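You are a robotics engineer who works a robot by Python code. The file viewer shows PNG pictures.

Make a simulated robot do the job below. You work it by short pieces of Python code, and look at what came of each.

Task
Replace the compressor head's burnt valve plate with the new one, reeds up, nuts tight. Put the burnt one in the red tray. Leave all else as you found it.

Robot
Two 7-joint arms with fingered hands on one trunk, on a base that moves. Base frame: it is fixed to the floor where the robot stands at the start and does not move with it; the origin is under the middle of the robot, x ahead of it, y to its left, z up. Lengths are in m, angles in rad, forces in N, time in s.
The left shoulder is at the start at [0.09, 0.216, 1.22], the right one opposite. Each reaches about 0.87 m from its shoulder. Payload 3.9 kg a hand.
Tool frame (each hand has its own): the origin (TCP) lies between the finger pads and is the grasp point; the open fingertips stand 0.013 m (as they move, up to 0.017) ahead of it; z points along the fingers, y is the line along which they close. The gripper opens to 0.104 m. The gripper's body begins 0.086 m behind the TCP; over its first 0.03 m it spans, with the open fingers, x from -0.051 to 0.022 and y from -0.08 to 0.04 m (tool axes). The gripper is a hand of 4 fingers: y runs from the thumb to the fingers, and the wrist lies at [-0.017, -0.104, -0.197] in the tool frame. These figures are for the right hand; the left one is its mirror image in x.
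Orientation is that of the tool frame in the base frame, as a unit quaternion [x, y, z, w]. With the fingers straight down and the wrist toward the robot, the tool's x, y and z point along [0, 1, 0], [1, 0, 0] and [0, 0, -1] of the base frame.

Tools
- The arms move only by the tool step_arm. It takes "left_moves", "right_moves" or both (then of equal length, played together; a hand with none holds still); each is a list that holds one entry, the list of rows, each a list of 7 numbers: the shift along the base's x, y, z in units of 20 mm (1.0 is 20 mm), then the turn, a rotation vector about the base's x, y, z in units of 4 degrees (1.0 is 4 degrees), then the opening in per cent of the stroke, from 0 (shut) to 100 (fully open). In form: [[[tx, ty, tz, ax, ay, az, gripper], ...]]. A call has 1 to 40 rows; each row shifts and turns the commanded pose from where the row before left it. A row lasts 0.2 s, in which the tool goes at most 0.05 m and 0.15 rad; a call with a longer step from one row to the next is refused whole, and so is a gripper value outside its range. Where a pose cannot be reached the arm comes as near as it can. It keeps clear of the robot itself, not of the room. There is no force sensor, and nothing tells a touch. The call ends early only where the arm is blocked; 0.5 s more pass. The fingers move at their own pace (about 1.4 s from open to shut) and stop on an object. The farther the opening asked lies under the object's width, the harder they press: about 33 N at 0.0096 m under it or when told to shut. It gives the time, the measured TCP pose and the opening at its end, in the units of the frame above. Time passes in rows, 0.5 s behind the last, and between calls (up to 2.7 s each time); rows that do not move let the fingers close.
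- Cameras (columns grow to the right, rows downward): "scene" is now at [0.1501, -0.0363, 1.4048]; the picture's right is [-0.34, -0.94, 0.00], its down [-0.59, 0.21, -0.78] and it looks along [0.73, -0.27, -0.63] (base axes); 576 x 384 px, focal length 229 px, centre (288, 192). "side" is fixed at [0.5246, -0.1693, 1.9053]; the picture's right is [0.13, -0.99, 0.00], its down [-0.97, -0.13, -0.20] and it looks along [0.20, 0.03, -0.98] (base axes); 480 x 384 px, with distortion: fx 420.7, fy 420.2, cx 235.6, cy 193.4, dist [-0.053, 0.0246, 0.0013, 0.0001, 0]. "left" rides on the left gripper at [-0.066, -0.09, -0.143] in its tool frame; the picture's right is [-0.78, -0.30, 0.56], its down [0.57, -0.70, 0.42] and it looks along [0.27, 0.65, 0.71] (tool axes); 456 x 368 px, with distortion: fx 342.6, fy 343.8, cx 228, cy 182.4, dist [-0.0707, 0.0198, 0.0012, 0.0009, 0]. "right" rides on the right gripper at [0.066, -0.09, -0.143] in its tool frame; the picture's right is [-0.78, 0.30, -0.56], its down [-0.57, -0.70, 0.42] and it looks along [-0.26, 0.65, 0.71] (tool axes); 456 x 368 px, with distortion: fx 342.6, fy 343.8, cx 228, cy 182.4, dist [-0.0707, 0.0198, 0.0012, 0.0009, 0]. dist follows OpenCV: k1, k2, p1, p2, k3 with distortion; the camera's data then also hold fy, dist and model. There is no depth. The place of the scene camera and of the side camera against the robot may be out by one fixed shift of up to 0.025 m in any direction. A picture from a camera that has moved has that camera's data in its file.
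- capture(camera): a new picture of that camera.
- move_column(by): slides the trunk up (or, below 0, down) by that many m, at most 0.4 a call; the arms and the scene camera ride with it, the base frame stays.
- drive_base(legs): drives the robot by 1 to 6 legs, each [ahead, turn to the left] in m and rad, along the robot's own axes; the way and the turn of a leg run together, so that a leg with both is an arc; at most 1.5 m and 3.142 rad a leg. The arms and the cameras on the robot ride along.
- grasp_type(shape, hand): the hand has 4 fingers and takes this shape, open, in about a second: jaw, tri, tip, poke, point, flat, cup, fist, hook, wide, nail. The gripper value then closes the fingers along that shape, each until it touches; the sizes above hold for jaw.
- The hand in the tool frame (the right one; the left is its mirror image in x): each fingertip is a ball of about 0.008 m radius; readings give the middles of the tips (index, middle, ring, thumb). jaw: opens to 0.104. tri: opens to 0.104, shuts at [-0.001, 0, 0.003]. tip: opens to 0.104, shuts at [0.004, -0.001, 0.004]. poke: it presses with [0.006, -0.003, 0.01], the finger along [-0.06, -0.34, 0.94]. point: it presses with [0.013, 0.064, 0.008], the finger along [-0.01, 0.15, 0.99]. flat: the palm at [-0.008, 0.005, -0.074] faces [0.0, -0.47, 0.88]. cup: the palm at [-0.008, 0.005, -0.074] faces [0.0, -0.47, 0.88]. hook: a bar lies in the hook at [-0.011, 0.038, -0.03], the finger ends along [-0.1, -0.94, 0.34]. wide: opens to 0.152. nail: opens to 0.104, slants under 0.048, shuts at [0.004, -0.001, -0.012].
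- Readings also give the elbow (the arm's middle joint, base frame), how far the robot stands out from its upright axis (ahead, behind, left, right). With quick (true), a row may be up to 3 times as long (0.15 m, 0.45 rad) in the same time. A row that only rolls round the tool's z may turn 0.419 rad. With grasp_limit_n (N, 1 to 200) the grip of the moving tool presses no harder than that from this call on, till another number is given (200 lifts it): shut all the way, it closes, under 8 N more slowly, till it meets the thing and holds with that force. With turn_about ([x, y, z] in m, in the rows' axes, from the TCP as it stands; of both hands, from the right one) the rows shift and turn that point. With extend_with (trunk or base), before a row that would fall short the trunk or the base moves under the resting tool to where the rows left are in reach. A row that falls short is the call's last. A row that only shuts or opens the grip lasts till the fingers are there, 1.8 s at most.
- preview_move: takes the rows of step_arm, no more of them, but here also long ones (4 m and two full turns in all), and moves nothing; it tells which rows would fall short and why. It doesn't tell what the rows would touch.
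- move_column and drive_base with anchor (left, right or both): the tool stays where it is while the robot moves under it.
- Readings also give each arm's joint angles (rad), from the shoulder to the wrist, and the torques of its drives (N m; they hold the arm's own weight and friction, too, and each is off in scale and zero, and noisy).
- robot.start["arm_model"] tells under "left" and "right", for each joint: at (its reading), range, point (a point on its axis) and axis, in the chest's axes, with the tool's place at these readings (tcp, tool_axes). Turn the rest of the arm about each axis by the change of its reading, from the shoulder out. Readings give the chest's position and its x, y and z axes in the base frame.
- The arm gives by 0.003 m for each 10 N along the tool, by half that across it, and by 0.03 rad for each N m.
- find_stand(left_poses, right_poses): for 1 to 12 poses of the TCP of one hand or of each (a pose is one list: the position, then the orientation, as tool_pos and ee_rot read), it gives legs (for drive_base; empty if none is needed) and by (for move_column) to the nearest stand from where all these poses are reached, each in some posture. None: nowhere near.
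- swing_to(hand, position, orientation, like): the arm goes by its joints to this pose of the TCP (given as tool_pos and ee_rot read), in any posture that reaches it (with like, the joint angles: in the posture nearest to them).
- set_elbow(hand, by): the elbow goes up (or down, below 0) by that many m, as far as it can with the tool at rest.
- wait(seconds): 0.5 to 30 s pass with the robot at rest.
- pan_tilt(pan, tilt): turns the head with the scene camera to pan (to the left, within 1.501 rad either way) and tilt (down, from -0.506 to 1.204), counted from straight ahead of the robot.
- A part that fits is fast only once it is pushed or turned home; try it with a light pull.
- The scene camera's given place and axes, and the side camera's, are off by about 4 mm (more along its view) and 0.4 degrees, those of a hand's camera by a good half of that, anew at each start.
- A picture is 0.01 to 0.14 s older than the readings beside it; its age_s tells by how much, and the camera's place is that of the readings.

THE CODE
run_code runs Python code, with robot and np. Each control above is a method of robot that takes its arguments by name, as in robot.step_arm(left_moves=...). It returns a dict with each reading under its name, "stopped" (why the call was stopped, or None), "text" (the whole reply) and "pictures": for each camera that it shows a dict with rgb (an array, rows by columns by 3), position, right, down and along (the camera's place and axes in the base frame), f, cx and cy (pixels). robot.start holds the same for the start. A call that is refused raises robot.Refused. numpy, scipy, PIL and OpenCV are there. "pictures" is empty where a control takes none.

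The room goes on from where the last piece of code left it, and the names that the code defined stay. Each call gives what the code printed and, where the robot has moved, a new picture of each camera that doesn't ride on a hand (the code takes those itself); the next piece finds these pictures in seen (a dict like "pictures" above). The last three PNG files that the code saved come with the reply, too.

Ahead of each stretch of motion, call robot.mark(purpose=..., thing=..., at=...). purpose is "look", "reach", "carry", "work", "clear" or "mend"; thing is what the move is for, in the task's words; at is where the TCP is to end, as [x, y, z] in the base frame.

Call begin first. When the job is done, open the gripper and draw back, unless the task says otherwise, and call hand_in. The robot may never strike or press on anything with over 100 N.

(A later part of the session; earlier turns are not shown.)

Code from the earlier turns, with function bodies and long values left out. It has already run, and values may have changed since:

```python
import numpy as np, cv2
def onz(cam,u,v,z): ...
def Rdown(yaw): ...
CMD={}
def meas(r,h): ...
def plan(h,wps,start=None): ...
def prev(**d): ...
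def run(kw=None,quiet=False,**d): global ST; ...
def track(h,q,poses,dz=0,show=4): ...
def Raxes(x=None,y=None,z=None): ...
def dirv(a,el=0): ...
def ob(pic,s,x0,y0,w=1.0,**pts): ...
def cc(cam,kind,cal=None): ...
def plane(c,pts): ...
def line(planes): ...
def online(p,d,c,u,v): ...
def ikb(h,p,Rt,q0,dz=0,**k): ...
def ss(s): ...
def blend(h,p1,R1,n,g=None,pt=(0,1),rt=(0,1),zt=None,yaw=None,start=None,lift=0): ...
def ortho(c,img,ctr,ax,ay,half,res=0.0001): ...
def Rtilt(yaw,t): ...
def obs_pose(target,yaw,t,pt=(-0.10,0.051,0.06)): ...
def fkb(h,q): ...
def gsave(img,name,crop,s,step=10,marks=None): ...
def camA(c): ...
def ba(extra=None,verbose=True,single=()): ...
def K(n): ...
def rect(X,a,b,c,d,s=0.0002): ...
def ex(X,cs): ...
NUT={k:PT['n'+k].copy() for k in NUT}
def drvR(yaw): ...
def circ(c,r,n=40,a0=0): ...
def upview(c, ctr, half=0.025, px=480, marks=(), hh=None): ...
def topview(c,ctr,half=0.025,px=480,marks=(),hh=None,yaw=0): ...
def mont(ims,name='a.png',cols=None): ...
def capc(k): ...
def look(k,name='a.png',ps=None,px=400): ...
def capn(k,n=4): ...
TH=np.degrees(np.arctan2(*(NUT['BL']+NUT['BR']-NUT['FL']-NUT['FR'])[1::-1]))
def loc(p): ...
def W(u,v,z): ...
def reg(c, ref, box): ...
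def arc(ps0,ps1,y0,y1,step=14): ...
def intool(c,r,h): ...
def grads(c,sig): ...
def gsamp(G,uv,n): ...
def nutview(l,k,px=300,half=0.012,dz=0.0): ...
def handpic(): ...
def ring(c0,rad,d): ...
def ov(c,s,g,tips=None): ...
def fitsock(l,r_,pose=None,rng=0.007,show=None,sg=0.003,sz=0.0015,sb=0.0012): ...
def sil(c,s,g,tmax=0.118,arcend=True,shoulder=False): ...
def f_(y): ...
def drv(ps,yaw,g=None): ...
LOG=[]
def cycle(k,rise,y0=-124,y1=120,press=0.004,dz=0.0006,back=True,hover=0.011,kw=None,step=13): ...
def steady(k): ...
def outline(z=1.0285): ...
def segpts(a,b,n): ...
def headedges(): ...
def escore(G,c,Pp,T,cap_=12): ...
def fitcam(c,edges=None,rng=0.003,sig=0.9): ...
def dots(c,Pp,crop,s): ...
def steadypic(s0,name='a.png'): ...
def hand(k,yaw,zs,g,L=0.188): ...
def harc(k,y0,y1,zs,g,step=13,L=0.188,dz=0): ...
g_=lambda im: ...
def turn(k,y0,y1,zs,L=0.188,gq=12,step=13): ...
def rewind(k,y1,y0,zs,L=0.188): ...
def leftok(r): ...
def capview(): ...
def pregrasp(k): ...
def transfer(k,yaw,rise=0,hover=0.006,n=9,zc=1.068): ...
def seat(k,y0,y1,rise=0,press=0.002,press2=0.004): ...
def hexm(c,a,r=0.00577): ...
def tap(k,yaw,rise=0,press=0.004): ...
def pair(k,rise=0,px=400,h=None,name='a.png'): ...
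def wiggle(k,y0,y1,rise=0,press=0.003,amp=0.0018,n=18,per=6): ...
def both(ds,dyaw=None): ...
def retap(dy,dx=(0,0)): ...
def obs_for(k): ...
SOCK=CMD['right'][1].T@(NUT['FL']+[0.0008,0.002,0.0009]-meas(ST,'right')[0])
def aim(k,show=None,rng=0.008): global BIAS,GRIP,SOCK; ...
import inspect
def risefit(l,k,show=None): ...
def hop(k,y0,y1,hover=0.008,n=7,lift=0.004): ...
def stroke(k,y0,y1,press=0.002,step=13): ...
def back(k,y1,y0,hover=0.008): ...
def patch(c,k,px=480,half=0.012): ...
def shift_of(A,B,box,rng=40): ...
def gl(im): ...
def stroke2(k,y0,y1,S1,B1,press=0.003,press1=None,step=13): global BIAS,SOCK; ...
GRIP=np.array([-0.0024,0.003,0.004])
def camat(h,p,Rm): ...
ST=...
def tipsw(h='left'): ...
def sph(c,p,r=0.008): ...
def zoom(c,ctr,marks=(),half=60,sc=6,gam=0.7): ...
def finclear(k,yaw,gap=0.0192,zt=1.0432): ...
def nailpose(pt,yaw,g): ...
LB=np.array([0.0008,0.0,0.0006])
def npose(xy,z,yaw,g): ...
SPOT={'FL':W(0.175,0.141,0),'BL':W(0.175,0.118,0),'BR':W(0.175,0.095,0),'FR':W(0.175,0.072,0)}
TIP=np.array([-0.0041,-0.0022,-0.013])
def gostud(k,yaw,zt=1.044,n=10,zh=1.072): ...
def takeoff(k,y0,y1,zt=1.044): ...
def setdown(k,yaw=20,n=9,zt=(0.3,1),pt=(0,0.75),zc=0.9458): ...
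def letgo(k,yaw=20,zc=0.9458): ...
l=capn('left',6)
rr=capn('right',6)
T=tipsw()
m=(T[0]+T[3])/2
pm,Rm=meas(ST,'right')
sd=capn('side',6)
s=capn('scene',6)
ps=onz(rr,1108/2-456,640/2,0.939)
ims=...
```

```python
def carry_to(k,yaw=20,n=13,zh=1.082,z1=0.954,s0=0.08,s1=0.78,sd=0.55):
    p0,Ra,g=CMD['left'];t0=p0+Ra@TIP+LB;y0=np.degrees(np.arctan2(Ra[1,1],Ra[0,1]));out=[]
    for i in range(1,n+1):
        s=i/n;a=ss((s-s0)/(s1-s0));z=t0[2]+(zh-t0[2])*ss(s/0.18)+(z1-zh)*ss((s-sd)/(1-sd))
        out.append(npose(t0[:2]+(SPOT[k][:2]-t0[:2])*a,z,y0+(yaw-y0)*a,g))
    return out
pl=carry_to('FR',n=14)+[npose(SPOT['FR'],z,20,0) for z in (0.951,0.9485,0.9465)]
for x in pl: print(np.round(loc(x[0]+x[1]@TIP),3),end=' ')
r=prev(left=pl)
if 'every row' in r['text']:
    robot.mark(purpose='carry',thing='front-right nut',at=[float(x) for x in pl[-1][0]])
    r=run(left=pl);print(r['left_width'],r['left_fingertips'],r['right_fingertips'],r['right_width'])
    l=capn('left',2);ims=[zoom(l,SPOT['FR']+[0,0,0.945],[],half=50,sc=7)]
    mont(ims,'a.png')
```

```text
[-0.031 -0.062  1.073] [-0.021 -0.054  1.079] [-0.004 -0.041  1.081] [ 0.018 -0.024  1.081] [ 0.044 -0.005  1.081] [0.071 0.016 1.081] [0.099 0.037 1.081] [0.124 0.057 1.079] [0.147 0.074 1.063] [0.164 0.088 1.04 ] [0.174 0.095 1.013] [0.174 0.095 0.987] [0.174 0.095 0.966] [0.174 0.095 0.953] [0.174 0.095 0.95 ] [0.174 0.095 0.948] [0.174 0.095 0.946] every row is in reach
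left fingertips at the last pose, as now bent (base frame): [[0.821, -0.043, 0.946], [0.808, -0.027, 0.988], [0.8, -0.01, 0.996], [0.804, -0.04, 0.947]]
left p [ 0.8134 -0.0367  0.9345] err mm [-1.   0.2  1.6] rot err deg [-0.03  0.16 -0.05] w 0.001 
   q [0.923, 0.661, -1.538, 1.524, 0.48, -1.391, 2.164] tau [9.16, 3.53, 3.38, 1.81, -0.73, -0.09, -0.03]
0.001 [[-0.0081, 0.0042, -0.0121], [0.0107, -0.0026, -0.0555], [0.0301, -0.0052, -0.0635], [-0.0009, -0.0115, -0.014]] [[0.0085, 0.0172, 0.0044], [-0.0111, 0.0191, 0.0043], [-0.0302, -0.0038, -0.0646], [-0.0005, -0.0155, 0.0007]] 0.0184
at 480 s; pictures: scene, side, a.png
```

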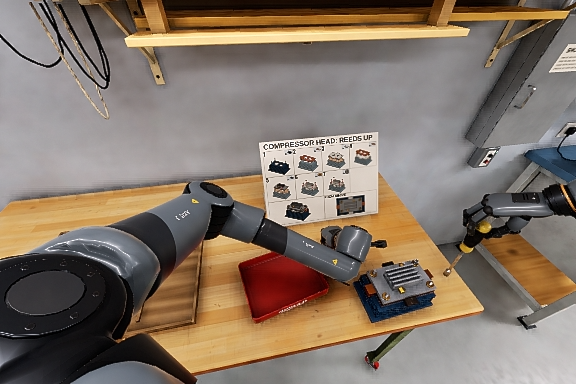

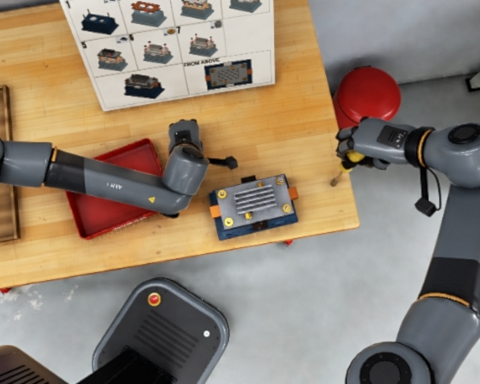

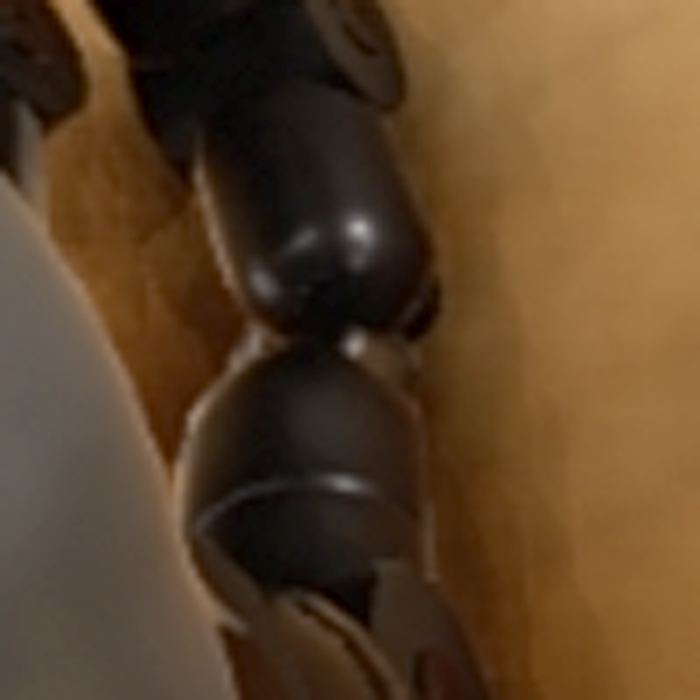

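```python
robot.mark(purpose='clear',thing='front-right nut',at=[float(x) for x in letgo('FR')[-1][0]])
r=run(left=letgo('FR',zc=0.9465),quiet=True)
l=capn('left',2);ims=[zoom(l,SPOT['FR']+[0,0,0.945],[circ(SPOT['FR']+[0,0,0.9455],0.0053)],half=70,sc=5)]
mont(ims,'a.png')
k='BR'
pl=gostud(k,20,n=11,zh=1.074)
for x in pl: print(np.round(loc(x[0]+x[1]@TIP),3),end=' ')
r=prev(left=pl+takeoff(k,20,20))
```

```text
[0.174 0.095 0.975] [0.174 0.095 0.991] [0.17  0.09  1.011] [0.156 0.076 1.032] [0.139 0.057 1.051] [0.118 0.034 1.066] [0.095 0.01  1.073] [ 0.073 -0.014  1.073] [ 0.054 -0.035  1.073] [ 0.039 -0.051  1.073] [ 0.029 -0.062  1.073] [ 0.029 -0.062  1.064] [ 0.029 -0.062  1.054] [ 0.029 -0.062  1.046] [ 0.029 -0.062  1.043] every row is in reach
left fingertips at the last pose, as now bent (base frame): [[0.755, -0.237, 1.066], [0.727, -0.226, 1.101], [0.718, -0.209, 1.109], [0.716, -0.243, 1.067]]
at 481 s; pictures: scene, side, a.png
```

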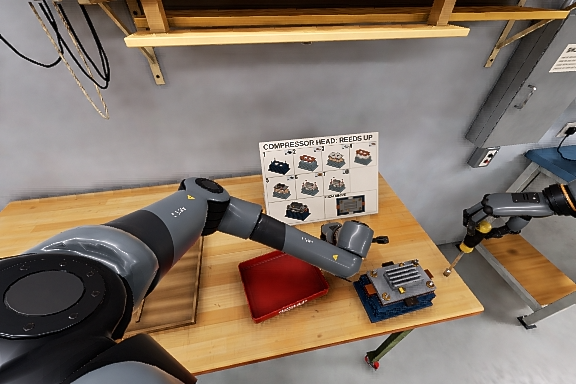

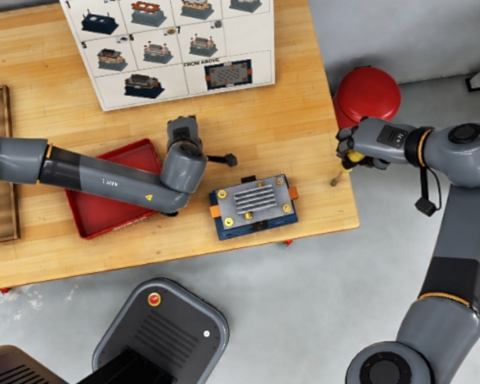

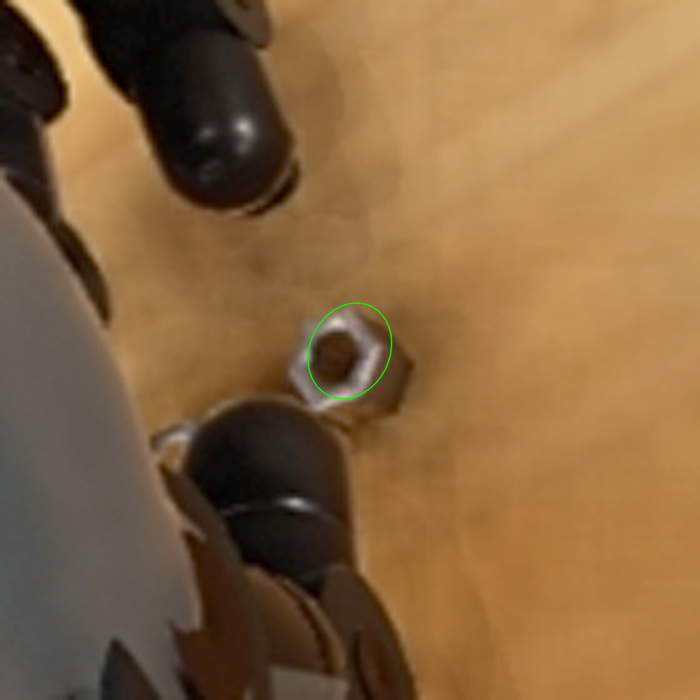

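```python
pl=gostud(k,22,n=11,zh=1.075,zt=1.0438)
robot.mark(purpose='reach',thing='back-right nut',at=[float(x) for x in pl[-1][0]])
r=run(left=pl)
l1=capn('left',2);pm,Rm=meas(r,'left')
ims=[zoom(l1,NUT[k],[circ(NUT[k]+[0,0,0.004],0.0053)],half=60),zoom(capn('right',2),NUT[k],half=45,sc=8)]
T=tipsw();off=(loc((T[0]+T[3])/2)-loc(NUT[k]))*1e3;print(off)
mont(ims,'a.png')
```

```text
left p [ 0.7337 -0.2346  1.0291] err mm [-0.8  0.6 -1.1] rot err deg [ 0.25 -0.03  0.02] w 0.0226 
   q [1.189, 0.112, -1.454, 1.159, 0.689, -1.665, 2.18] tau [11.48, 2.12, 3.84, 2.67, -1.09, -0.22, 0.03]
[ 0.3081 -0.0441  0.708 ]
at 485 s; pictures: scene, side, a.png
```

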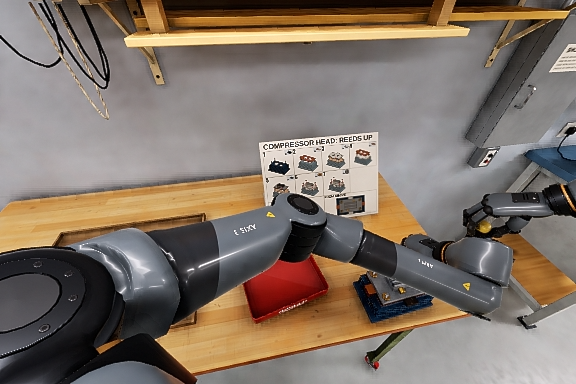

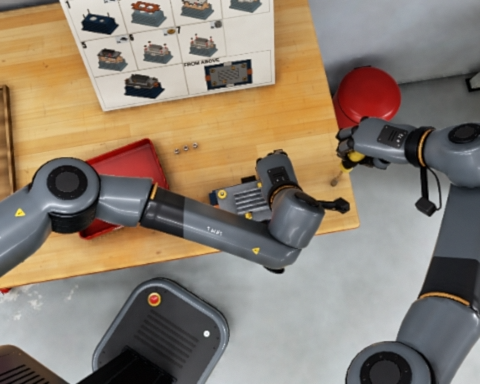

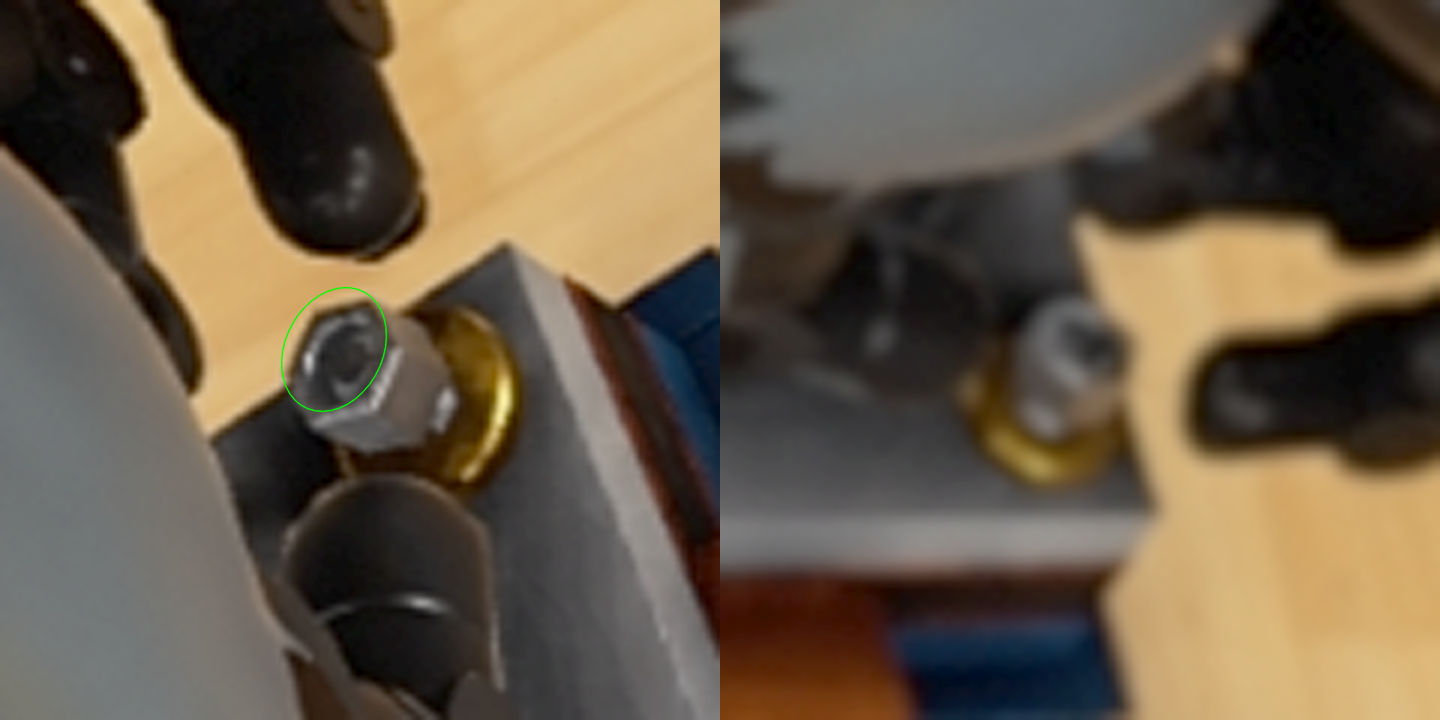

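```python
pl=takeoff(k,22,22,zt=1.0438)
robot.mark(purpose='carry',thing='back-right nut',at=[float(x) for x in npose(SPOT[k],0.946,20,0)[0]])
r=run(left=pl,quiet=True);print(r['left_fingertips'],r['left_width'])
ims=[zoom(capn('left',2),NUT[k]+[0,0,0.012],[],half=60,sc=5)]
if r['left_width']>0.003:
    pl=carry_to(k,n=10,zh=1.072,s0=0.0,s1=0.75,sd=0.45)+[npose(SPOT[k],z,20,0) for z in (0.951,0.9485,0.9465)]
    for x in pl: print(np.round(loc(x[0]+x[1]@TIP),3),end=' ')
    r=run(left=pl);print(r['left_width'])
    if r['left_width']>0.003 and not r['stopped']:
        robot.mark(purpose='clear',thing='back-right nut',at=[float(x) for x in letgo(k)[-1][0]])
        r=run(left=letgo(k,zc=0.9465),quiet=True)
    l=capn('left',2);ims.append(zoom(l,SPOT[k]+[0,0,0.945],[circ(SPOT[k]+[0,0,0.9455],0.0053)],half=60,sc=5))
mont(ims,'a.png');print(ST['right_fingertips'],ST['right_width'])
```

```text
[[-0.0091, 0.0079, -0.012], [0.0105, -0.0026, -0.0528], [0.03, -0.0062, -0.06], [0.0001, -0.0142, -0.0141]] 0.0058
[ 0.04  -0.051  1.07 ] [ 0.059 -0.034  1.071] [ 0.083 -0.012  1.071] [0.108 0.011 1.071] [0.133 0.034 1.066] [0.154 0.054 1.046] [0.17  0.068 1.019] [0.174 0.072 0.991] [0.174 0.072 0.968] [0.174 0.072 0.953] [0.174 0.072 0.95 ] [0.174 0.072 0.948] [0.174 0.072 0.946] left p [ 0.8232 -0.0575  0.9352] err mm [0.6 0.9 2.3] rot err deg [-0.04 -0.25  0.04] w 0.0055 
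   q [0.948, 0.586, -1.536, 1.424, 0.501, -1.377, 2.147] tau [9.25, 3.37, 3.2, 1.98, -0.56, 0.02, -0.03]
0.0055
[[0.0085, 0.0161, 0.0046], [-0.0111, 0.0186, 0.0042], [-0.0302, -0.0038, -0.0646], [0.0011, -0.0158, 0.0018]] 0.0172
at 492 s; pictures: scene, side, a.png
```

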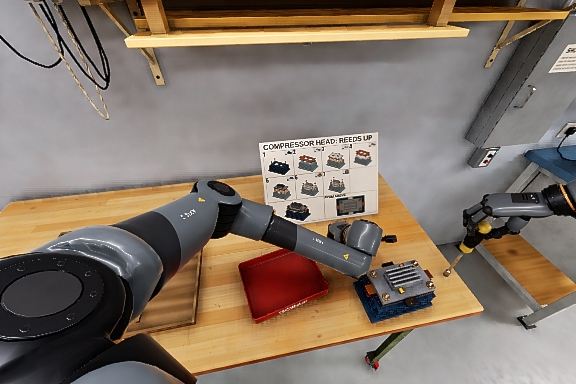

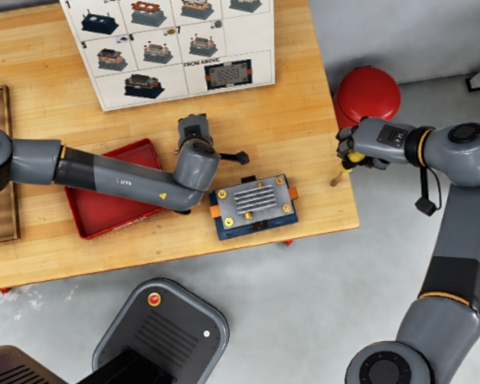

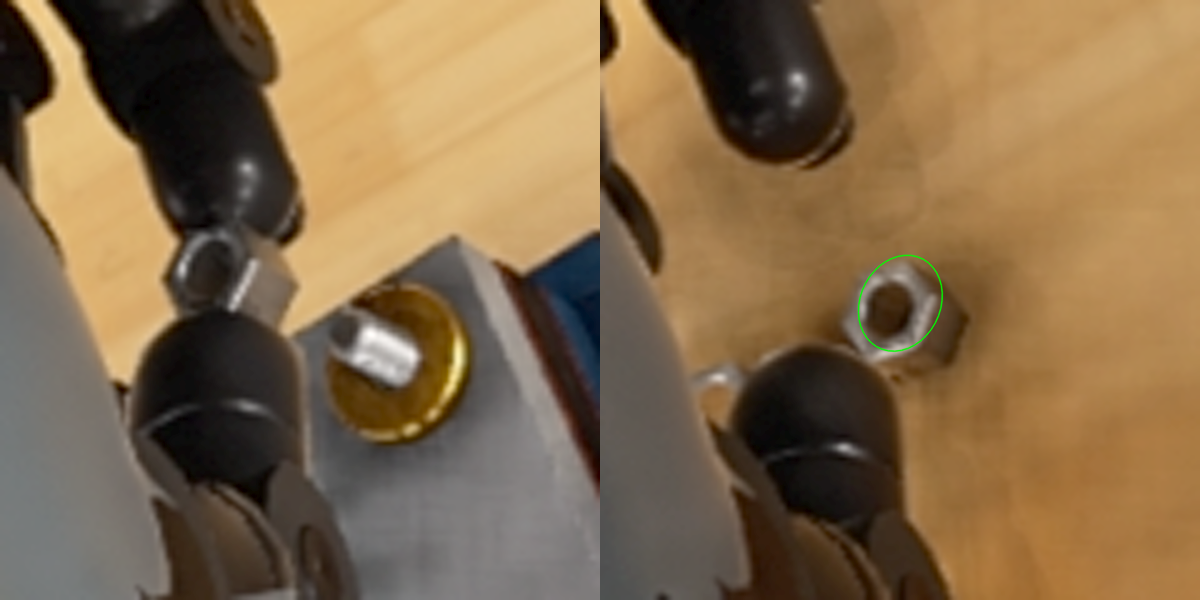

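```python
r_old=rr;rr=capn('right',6);pm,Rm=meas(ST,'right')
def crop(c,b=(60,170,330,350),sc=3,gam=0.55):
    x0,y0,x1,y1=b;im=cv2.resize(c['rgb'][y0:y1,x0:x1],None,fx=sc,fy=sc,interpolation=cv2.INTER_CUBIC);im=(255*(im/255.)**gam).astype(np.uint8)
    im[::60,::3]=(0,255,0);im[::3,::60]=(0,255,0);return im
mont([crop(LOG[-2][1]),crop(r_old),crop(rr),crop(LOG[0][1])],'d.png',2)
print(pm,ST['right_joint torques'],ST['chest position'])
```

```text
[ 0.7708 -0.3648  1.1392] [22.91, 6.36, 3.11, -5.15, 0.84, 0.13, 0.07] [0.2205, 0.0761, 1.4082]
at 492 s; pictures: d.png
```

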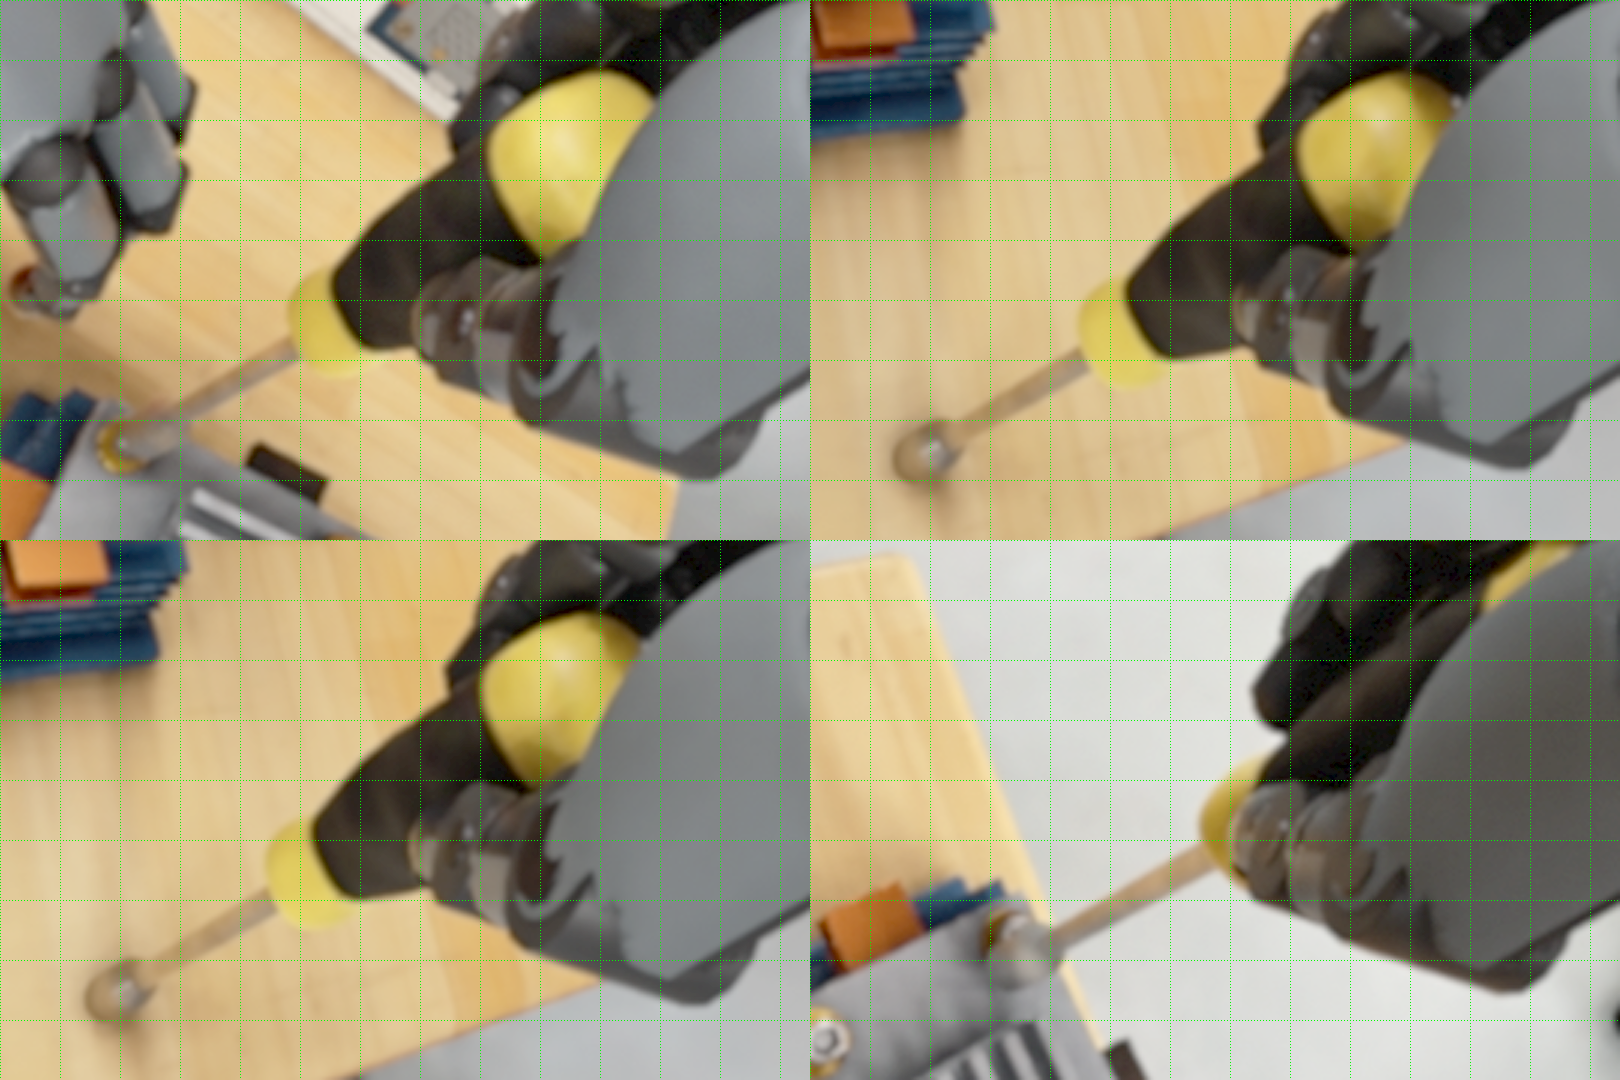

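```python
HY=TH if 'TH' in globals() else 20.84
print(HY)
Rh=Rdown(HY)
for pt in (W(0.0,0.003,1.045),W(0.0,0.003,1.085),W(0.165,-0.032,0.962),W(0.165,-0.032,1.085)):
    print(np.round(pt,3),ikb('left',pt,Rh,np.array(ST['left_joint angles']),iters=60))
ph=W(0.0,0.003,1.082)
pl=blend('left',ph,Rh,10,g=60,pt=(0.25,1),zt=(0,0.65))
pl=[(a,b,21 if i<2 else 60) for i,(a,b,c) in enumerate(pl)]
for x in pl: print(np.round(loc(x[0]),3),end=' ')
r=prev(left=pl)
if 'every row' in r['text']:
    robot.mark(purpose='reach',thing='compressor head',at=[float(x) for x in W(0,0.003,1.045)])
    r=run(left=pl)
    r=robot.grasp_type(shape='tri',hand='left');ST=r;CMD['left'][2]=100
    print(r['left_fingertips'])
    l=capn('left',4);lc,d,f=fitcam(l,rng=0.004,sig=0.8);print(d,f)
    fit=[np.array([W(su*u_,-su*v_,z_) for u_,v_,z_ in ((0.022,0.018,1.044),(0.035,0.018,1.044),(0.035,0.030,1.044),(0.022,0.030,1.044))]) for su in (1,-1)]
    mont([zoom(lc,W(0,0,1.04),fit,half=140,sc=3),zoom(capn('right',3),W(0,0,1.04),fit,half=90,sc=4)],'a.png')
```

```text
20.84309458598495
[ 0.684 -0.19   1.045] (array([ 1.2039,  0.3006, -1.5316,  1.5732,  0.7565, -1.7743,  2.3665]), np.float64(1.3984026360507162e-07))
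[ 0.684 -0.19   1.085] (array([ 1.4027,  0.361 , -1.6091,  1.6684,  0.9663, -1.7355,  2.4468]), np.float64(1.4988176725025252e-07))
[ 0.85  -0.164  0.962] (array([ 1.0146,  0.1628, -1.328 ,  0.8617,  0.4771, -1.3587,  1.9179]), np.float64(4.9117386095564705e-08))
[ 0.85  -0.164  1.085] (array([ 1.2244,  0.4073, -1.378 ,  1.2655,  0.7239, -1.5754,  1.9706]), np.float64(3.020134710423416e-05))
[0.177 0.076 0.965] [0.177 0.076 0.985] [0.171 0.074 1.011] [0.152 0.066 1.037] [0.126 0.055 1.06 ] [0.096 0.043 1.077] [0.065 0.03  1.082] [0.037 0.018 1.082] [0.014 0.009 1.082] [0.    0.003 1.082] every row is in reach
left fingertips at the last pose, as now bent (base frame): [[0.703, -0.192, 1.094], [0.676, -0.181, 1.128], [0.666, -0.164, 1.136], [0.665, -0.198, 1.095]]
left p [ 0.6828 -0.1903  1.084 ] err mm [-0.9 -0.5  2. ] rot err deg [-0.28  0.2  -0.23] w 0.0625 
   q [1.15, 0.311, -1.391, 1.634, 0.688, -1.897, 2.285] tau [10.34, 2.46, 4.9, 3.51, -1.04, -0.26, -0.04]
[[-0.0115, 0.0587, 0.0031], [0.0104, 0.0548, 0.0052], [0.0302, -0.0067, -0.0534], [0.0005, -0.0597, 0.0002]]
[-0.      0.0008  0.    ] 14.444822921424246
at 496 s; pictures: scene, side, a.png
```

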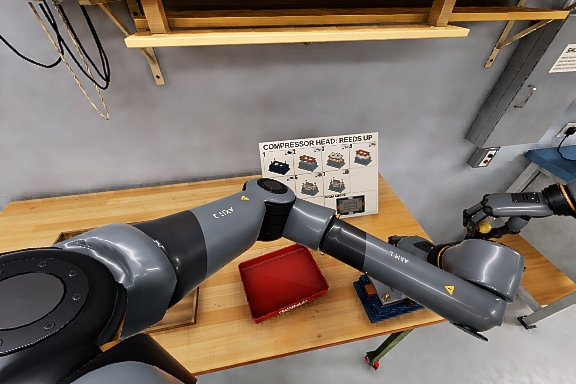

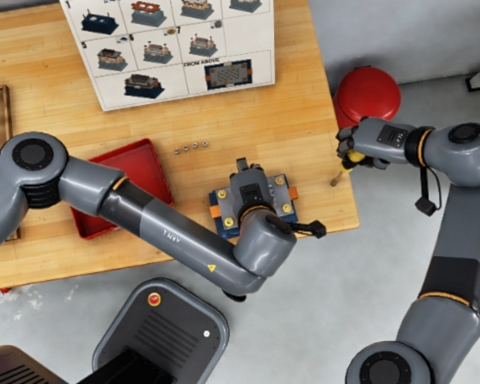

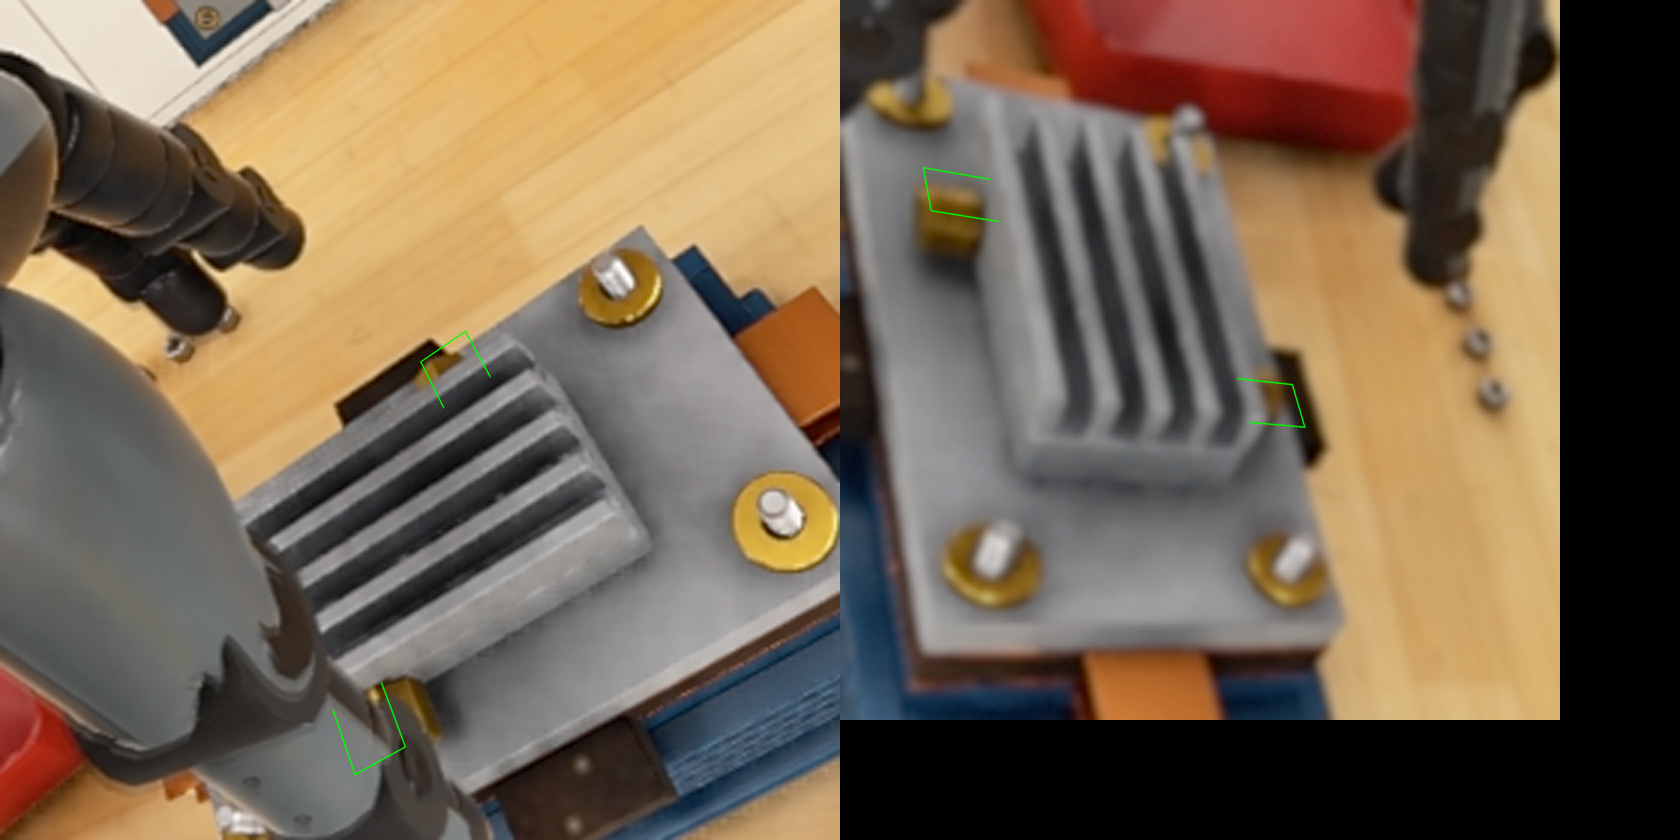

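```python
HG=W(0.0,0.003,1.0468)
pl=plan('left',[dict(p=HG,g=62,n=5)])
r=run(dict(grasp_limit_n=200),left=pl+[(HG,Rh,62)],quiet=True)
r=run(left=[(HG,Rh,0)]);print(r['left_fingertips'])
HEAD0=dict(l=capn('left',5),r=capn('right',5),pose=meas(r,'left'),tips=r['left_fingertips'])
robot.mark(purpose='carry',thing='compressor head',at=[float(x) for x in HG+[0,0,0.035]])
r=run(left=[(HG+[0,0,z],Rh,0) for z in (0.002,0.005,0.008)]);print(r['left_fingertips'])
mont([zoom(capn('left',3),W(0,-0.03,1.04),half=120,sc=3),zoom(capn('right',3),W(0,-0.03,1.04),half=90,sc=4)],'a.png')
```

```text
left p [ 0.6835 -0.1902  1.047 ] err mm [-0.2 -0.4  0.2] rot err deg [-0.22  0.29 -0.16] w 0.0327 
   q [1.124, 0.29, -1.452, 1.574, 0.663, -1.826, 2.306] tau [10.63, 1.8, 4.85, 3.44, -0.89, -0.38, -0.1]
[[-0.0091, 0.0257, 0.004], [0.0112, 0.0259, 0.0043], [0.0299, -0.0065, -0.0586], [0.0004, -0.0268, 0.003]]
left p [ 0.6839 -0.1891  1.053 ] err mm [ 0.2  0.7 -1.8] rot err deg [-0.22  0.29 -0.23] w 0.0309 
   q [1.127, 0.295, -1.442, 1.587, 0.667, -1.836, 2.302] tau [12.38, 2.09, 5.79, 3.53, -1.57, -0.63, -0.02]
[[-0.009, 0.0239, 0.0042], [0.0111, 0.0256, 0.0036], [0.0299, -0.0048, -0.0631], [0.0004, -0.0268, 0.003]]
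at 500 s; pictures: scene, side, a.png
```

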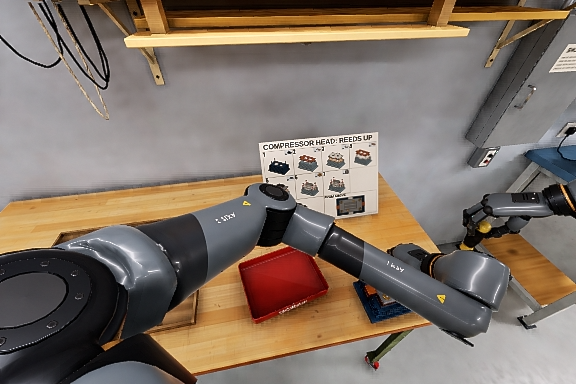

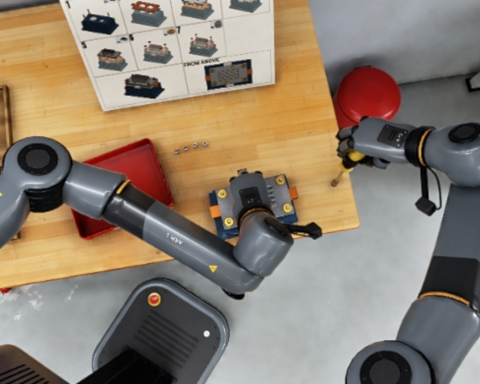

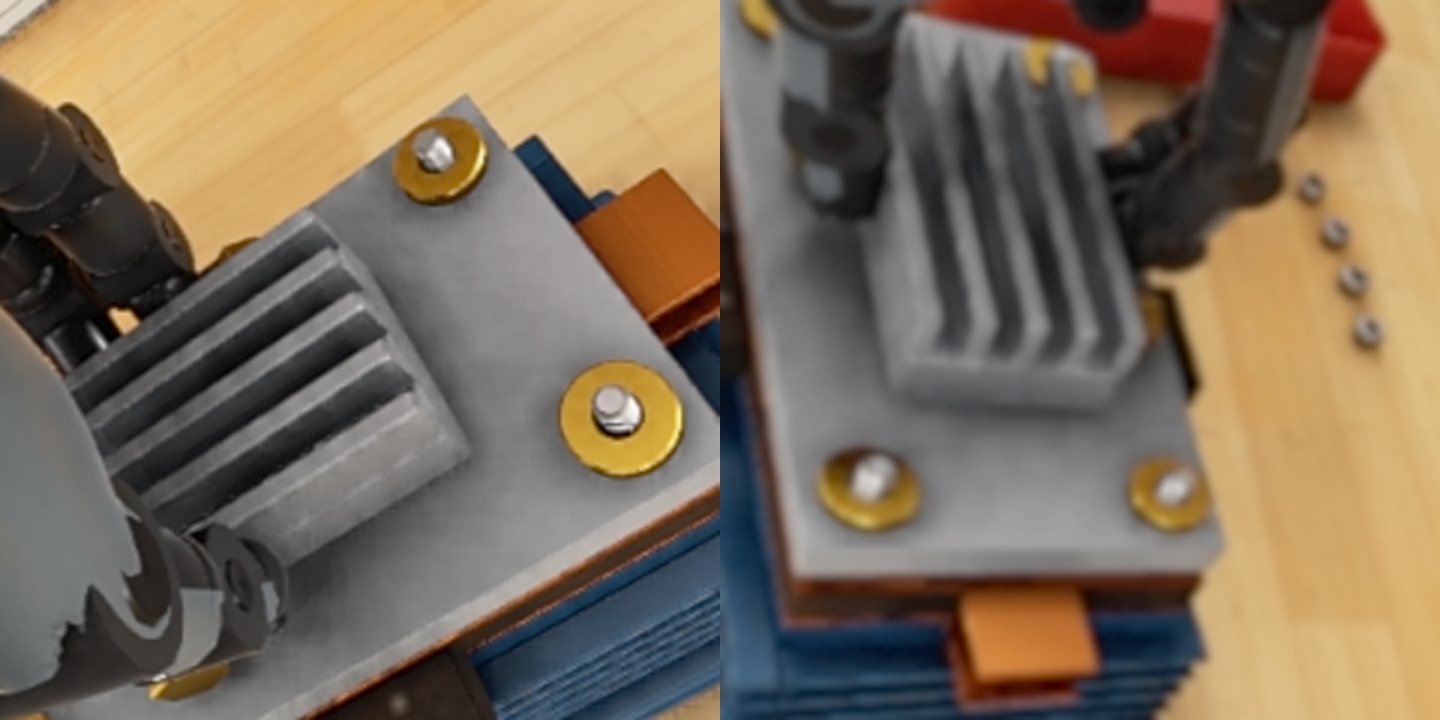

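```python
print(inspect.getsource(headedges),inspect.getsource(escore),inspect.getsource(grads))
l=capn('left',5);rr=capn('right',5)
def dual(a,b,box,sc=3):
    x0,y0,x1,y1=box;f=lambda c:cv2.resize(cv2.cvtColor(c['rgb'][y0:y1,x0:x1],cv2.COLOR_RGB2GRAY),None,fx=sc,fy=sc,interpolation=cv2.INTER_CUBIC)
    A,B=f(a),f(b);return g_(np.dstack([A,B,B]))
mont([dual(HEAD0['l'],l,(150,90,456,368)),dual(HEAD0['r'],rr,(0,0,160,200),4)],'a.png')
```

```text
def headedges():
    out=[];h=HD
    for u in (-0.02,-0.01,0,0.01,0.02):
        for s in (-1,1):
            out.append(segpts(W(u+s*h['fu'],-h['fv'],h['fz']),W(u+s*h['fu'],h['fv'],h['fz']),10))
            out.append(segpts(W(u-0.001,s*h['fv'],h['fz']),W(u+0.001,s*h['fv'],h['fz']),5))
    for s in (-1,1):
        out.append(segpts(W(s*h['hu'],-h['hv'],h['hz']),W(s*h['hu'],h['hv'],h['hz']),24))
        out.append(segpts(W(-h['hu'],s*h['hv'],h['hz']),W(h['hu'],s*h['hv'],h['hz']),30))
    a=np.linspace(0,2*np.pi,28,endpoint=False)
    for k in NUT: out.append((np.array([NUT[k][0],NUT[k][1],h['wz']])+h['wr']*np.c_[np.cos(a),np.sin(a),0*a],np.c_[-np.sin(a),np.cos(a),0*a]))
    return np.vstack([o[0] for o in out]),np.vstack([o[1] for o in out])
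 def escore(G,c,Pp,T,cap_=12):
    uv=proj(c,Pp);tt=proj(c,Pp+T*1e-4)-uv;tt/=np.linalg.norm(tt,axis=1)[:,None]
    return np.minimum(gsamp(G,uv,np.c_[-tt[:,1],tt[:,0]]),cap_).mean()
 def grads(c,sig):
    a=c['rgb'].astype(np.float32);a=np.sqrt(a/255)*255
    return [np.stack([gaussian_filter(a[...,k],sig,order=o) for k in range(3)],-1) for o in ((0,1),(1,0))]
at 500 s; pictures: a.png
```

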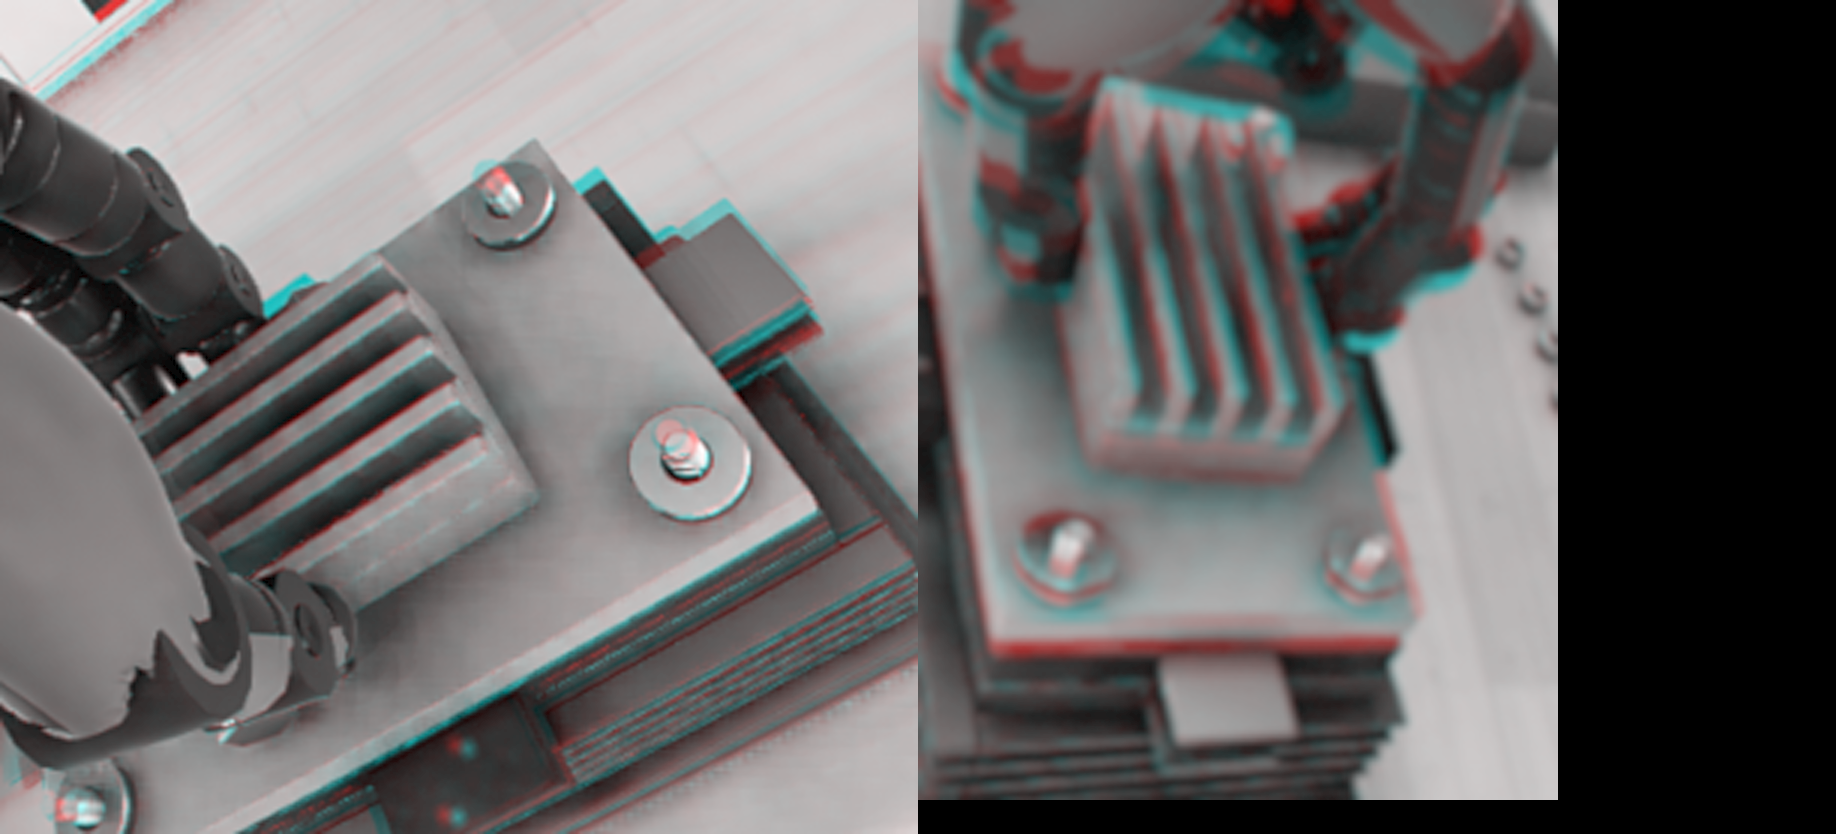

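```python
r=run(left=[(HG+[0,0,z],Rh,0) for z in (0.012,0.017,0.023,0.029,0.034,0.037)]);print(r['left_fingertips'],r['right_width'])
l=capn('left',5);rr=capn('right',5);HEAD1=dict(l=l,r=rr,pose=meas(r,'left'))
mont([dual(HEAD0['l'],l,(150,90,456,368)),zoom(rr,W(0,-0.03,1.04),half=100,sc=4)],'a.png')
```

```text
left p [ 0.684  -0.1899  1.0844] err mm [ 0.3 -0.1  0.6] rot err deg [-0.22  0.29 -0.23] w 0.0308 
   q [1.148, 0.314, -1.389, 1.641, 0.688, -1.899, 2.285] tau [12.32, 2.4, 5.84, 3.53, -1.56, -0.65, 0.01]
[[-0.009, 0.0239, 0.0042], [0.0111, 0.0256, 0.0036], [0.0299, -0.0048, -0.0631], [0.0004, -0.0268, 0.003]] 0.0159
at 501 s; pictures: scene, side, a.png
```

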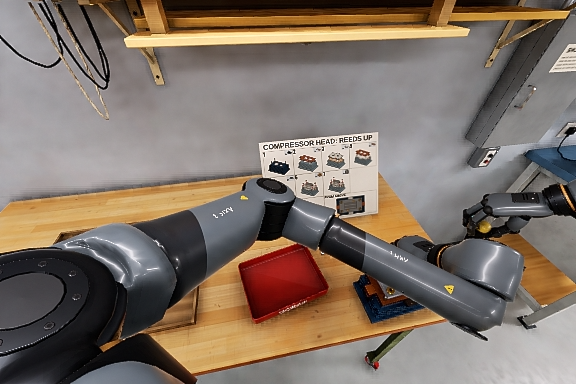

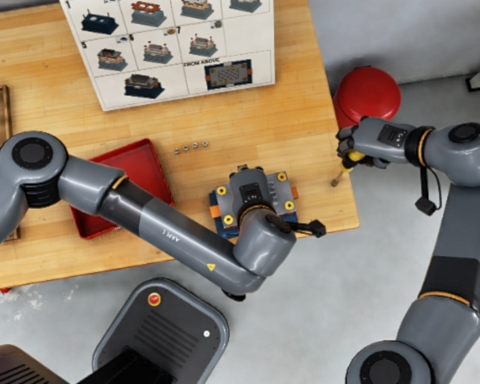

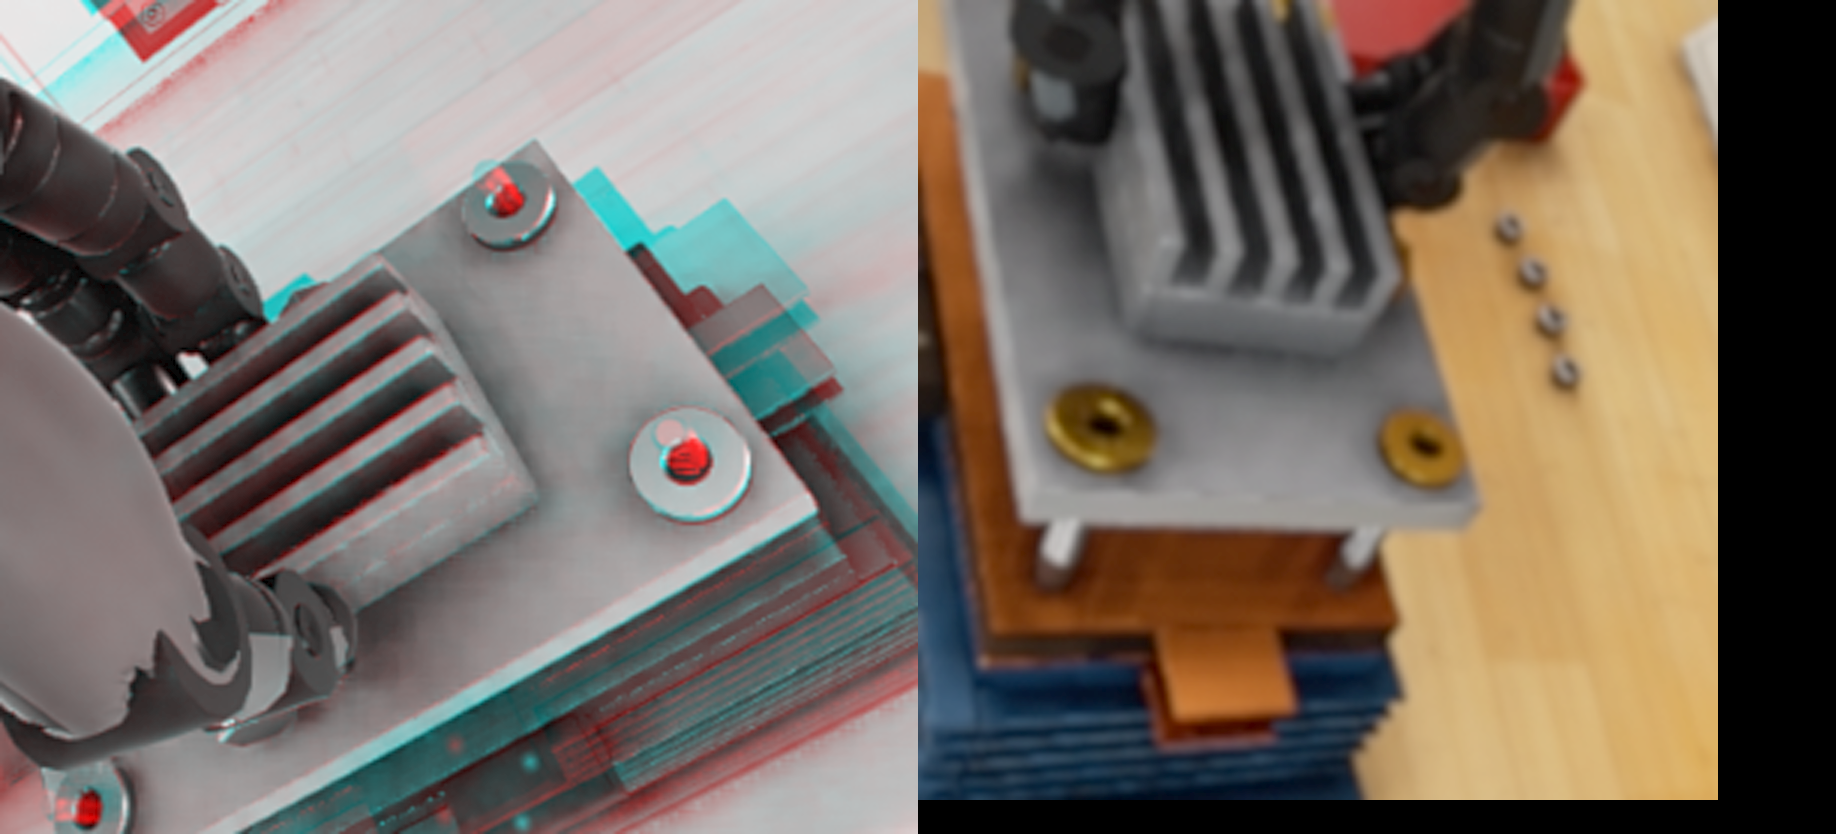

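```python
HP=W(0.165,-0.032,1.0468-0.082)
pl=blend('left',HP+[0,0,0.010],Rh,13,pt=(0,0.7),zt=(0.42,1))+[(HP+[0,0,z],Rh,0) for z in (0.006,0.003,0.001,-0.0005)]
for x in pl: print(np.round(loc(x[0]),3),end=' ')
r=prev(left=pl)
if 'every row' in r['text']:
    robot.mark(purpose='carry',thing='compressor head',at=[float(x) for x in HP])
    r=run(left=pl);print(r['left_fingertips'],r['right_fingertips'],r['right_width'])
    l=capn('left',5);rr=capn('right',5)
    mont([dual(HEAD0['l'],l,(150,90,456,368)),g_(cv2.resize(rr['rgb'],None,fx=2,fy=2,interpolation=cv2.INTER_CUBIC))],'a.png')
```

```text
[0.01  0.001 1.084] [ 0.026 -0.003  1.084] [ 0.046 -0.007  1.084] [ 0.069 -0.012  1.084] [ 0.093 -0.017  1.084] [ 0.116 -0.022  1.08 ] [ 0.137 -0.026  1.068] [ 0.154 -0.03   1.052] [ 0.164 -0.032  1.034] [ 0.165 -0.032  1.015] [ 0.165 -0.032  0.997] [ 0.165 -0.032  0.983] [ 0.165 -0.032  0.975] [ 0.165 -0.032  0.971] [ 0.165 -0.032  0.968] [ 0.165 -0.032  0.966] [ 0.165 -0.032  0.964] every row is in reach
left fingertips at the last pose, as now bent (base frame): [[0.876, -0.163, 0.96], [0.87, -0.144, 0.96], [0.835, -0.137, 1.027], [0.825, -0.173, 0.961]]
left p [ 0.8505 -0.1637  0.9682] err mm [0.1 0.1 3.9] rot err deg [-0.22  0.29 -0.16] w 0.0306 
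   q [1.115, 0.229, -1.513, 0.942, 0.667, -1.332, 2.007] tau [11.22, 2.5, 2.59, 0.86, -0.81, -0.06, -0.05]
[[-0.009, 0.0239, 0.0042], [0.0111, 0.0256, 0.0036], [0.0299, -0.0048, -0.0631], [0.0004, -0.0268, 0.003]] [[0.0085, 0.0161, 0.0046], [-0.0111, 0.0175, 0.0038], [-0.0302, -0.0038, -0.0646], [0.0004, -0.0159, 0.0017]] 0.0156
at 505 s; pictures: scene, side, a.png
```

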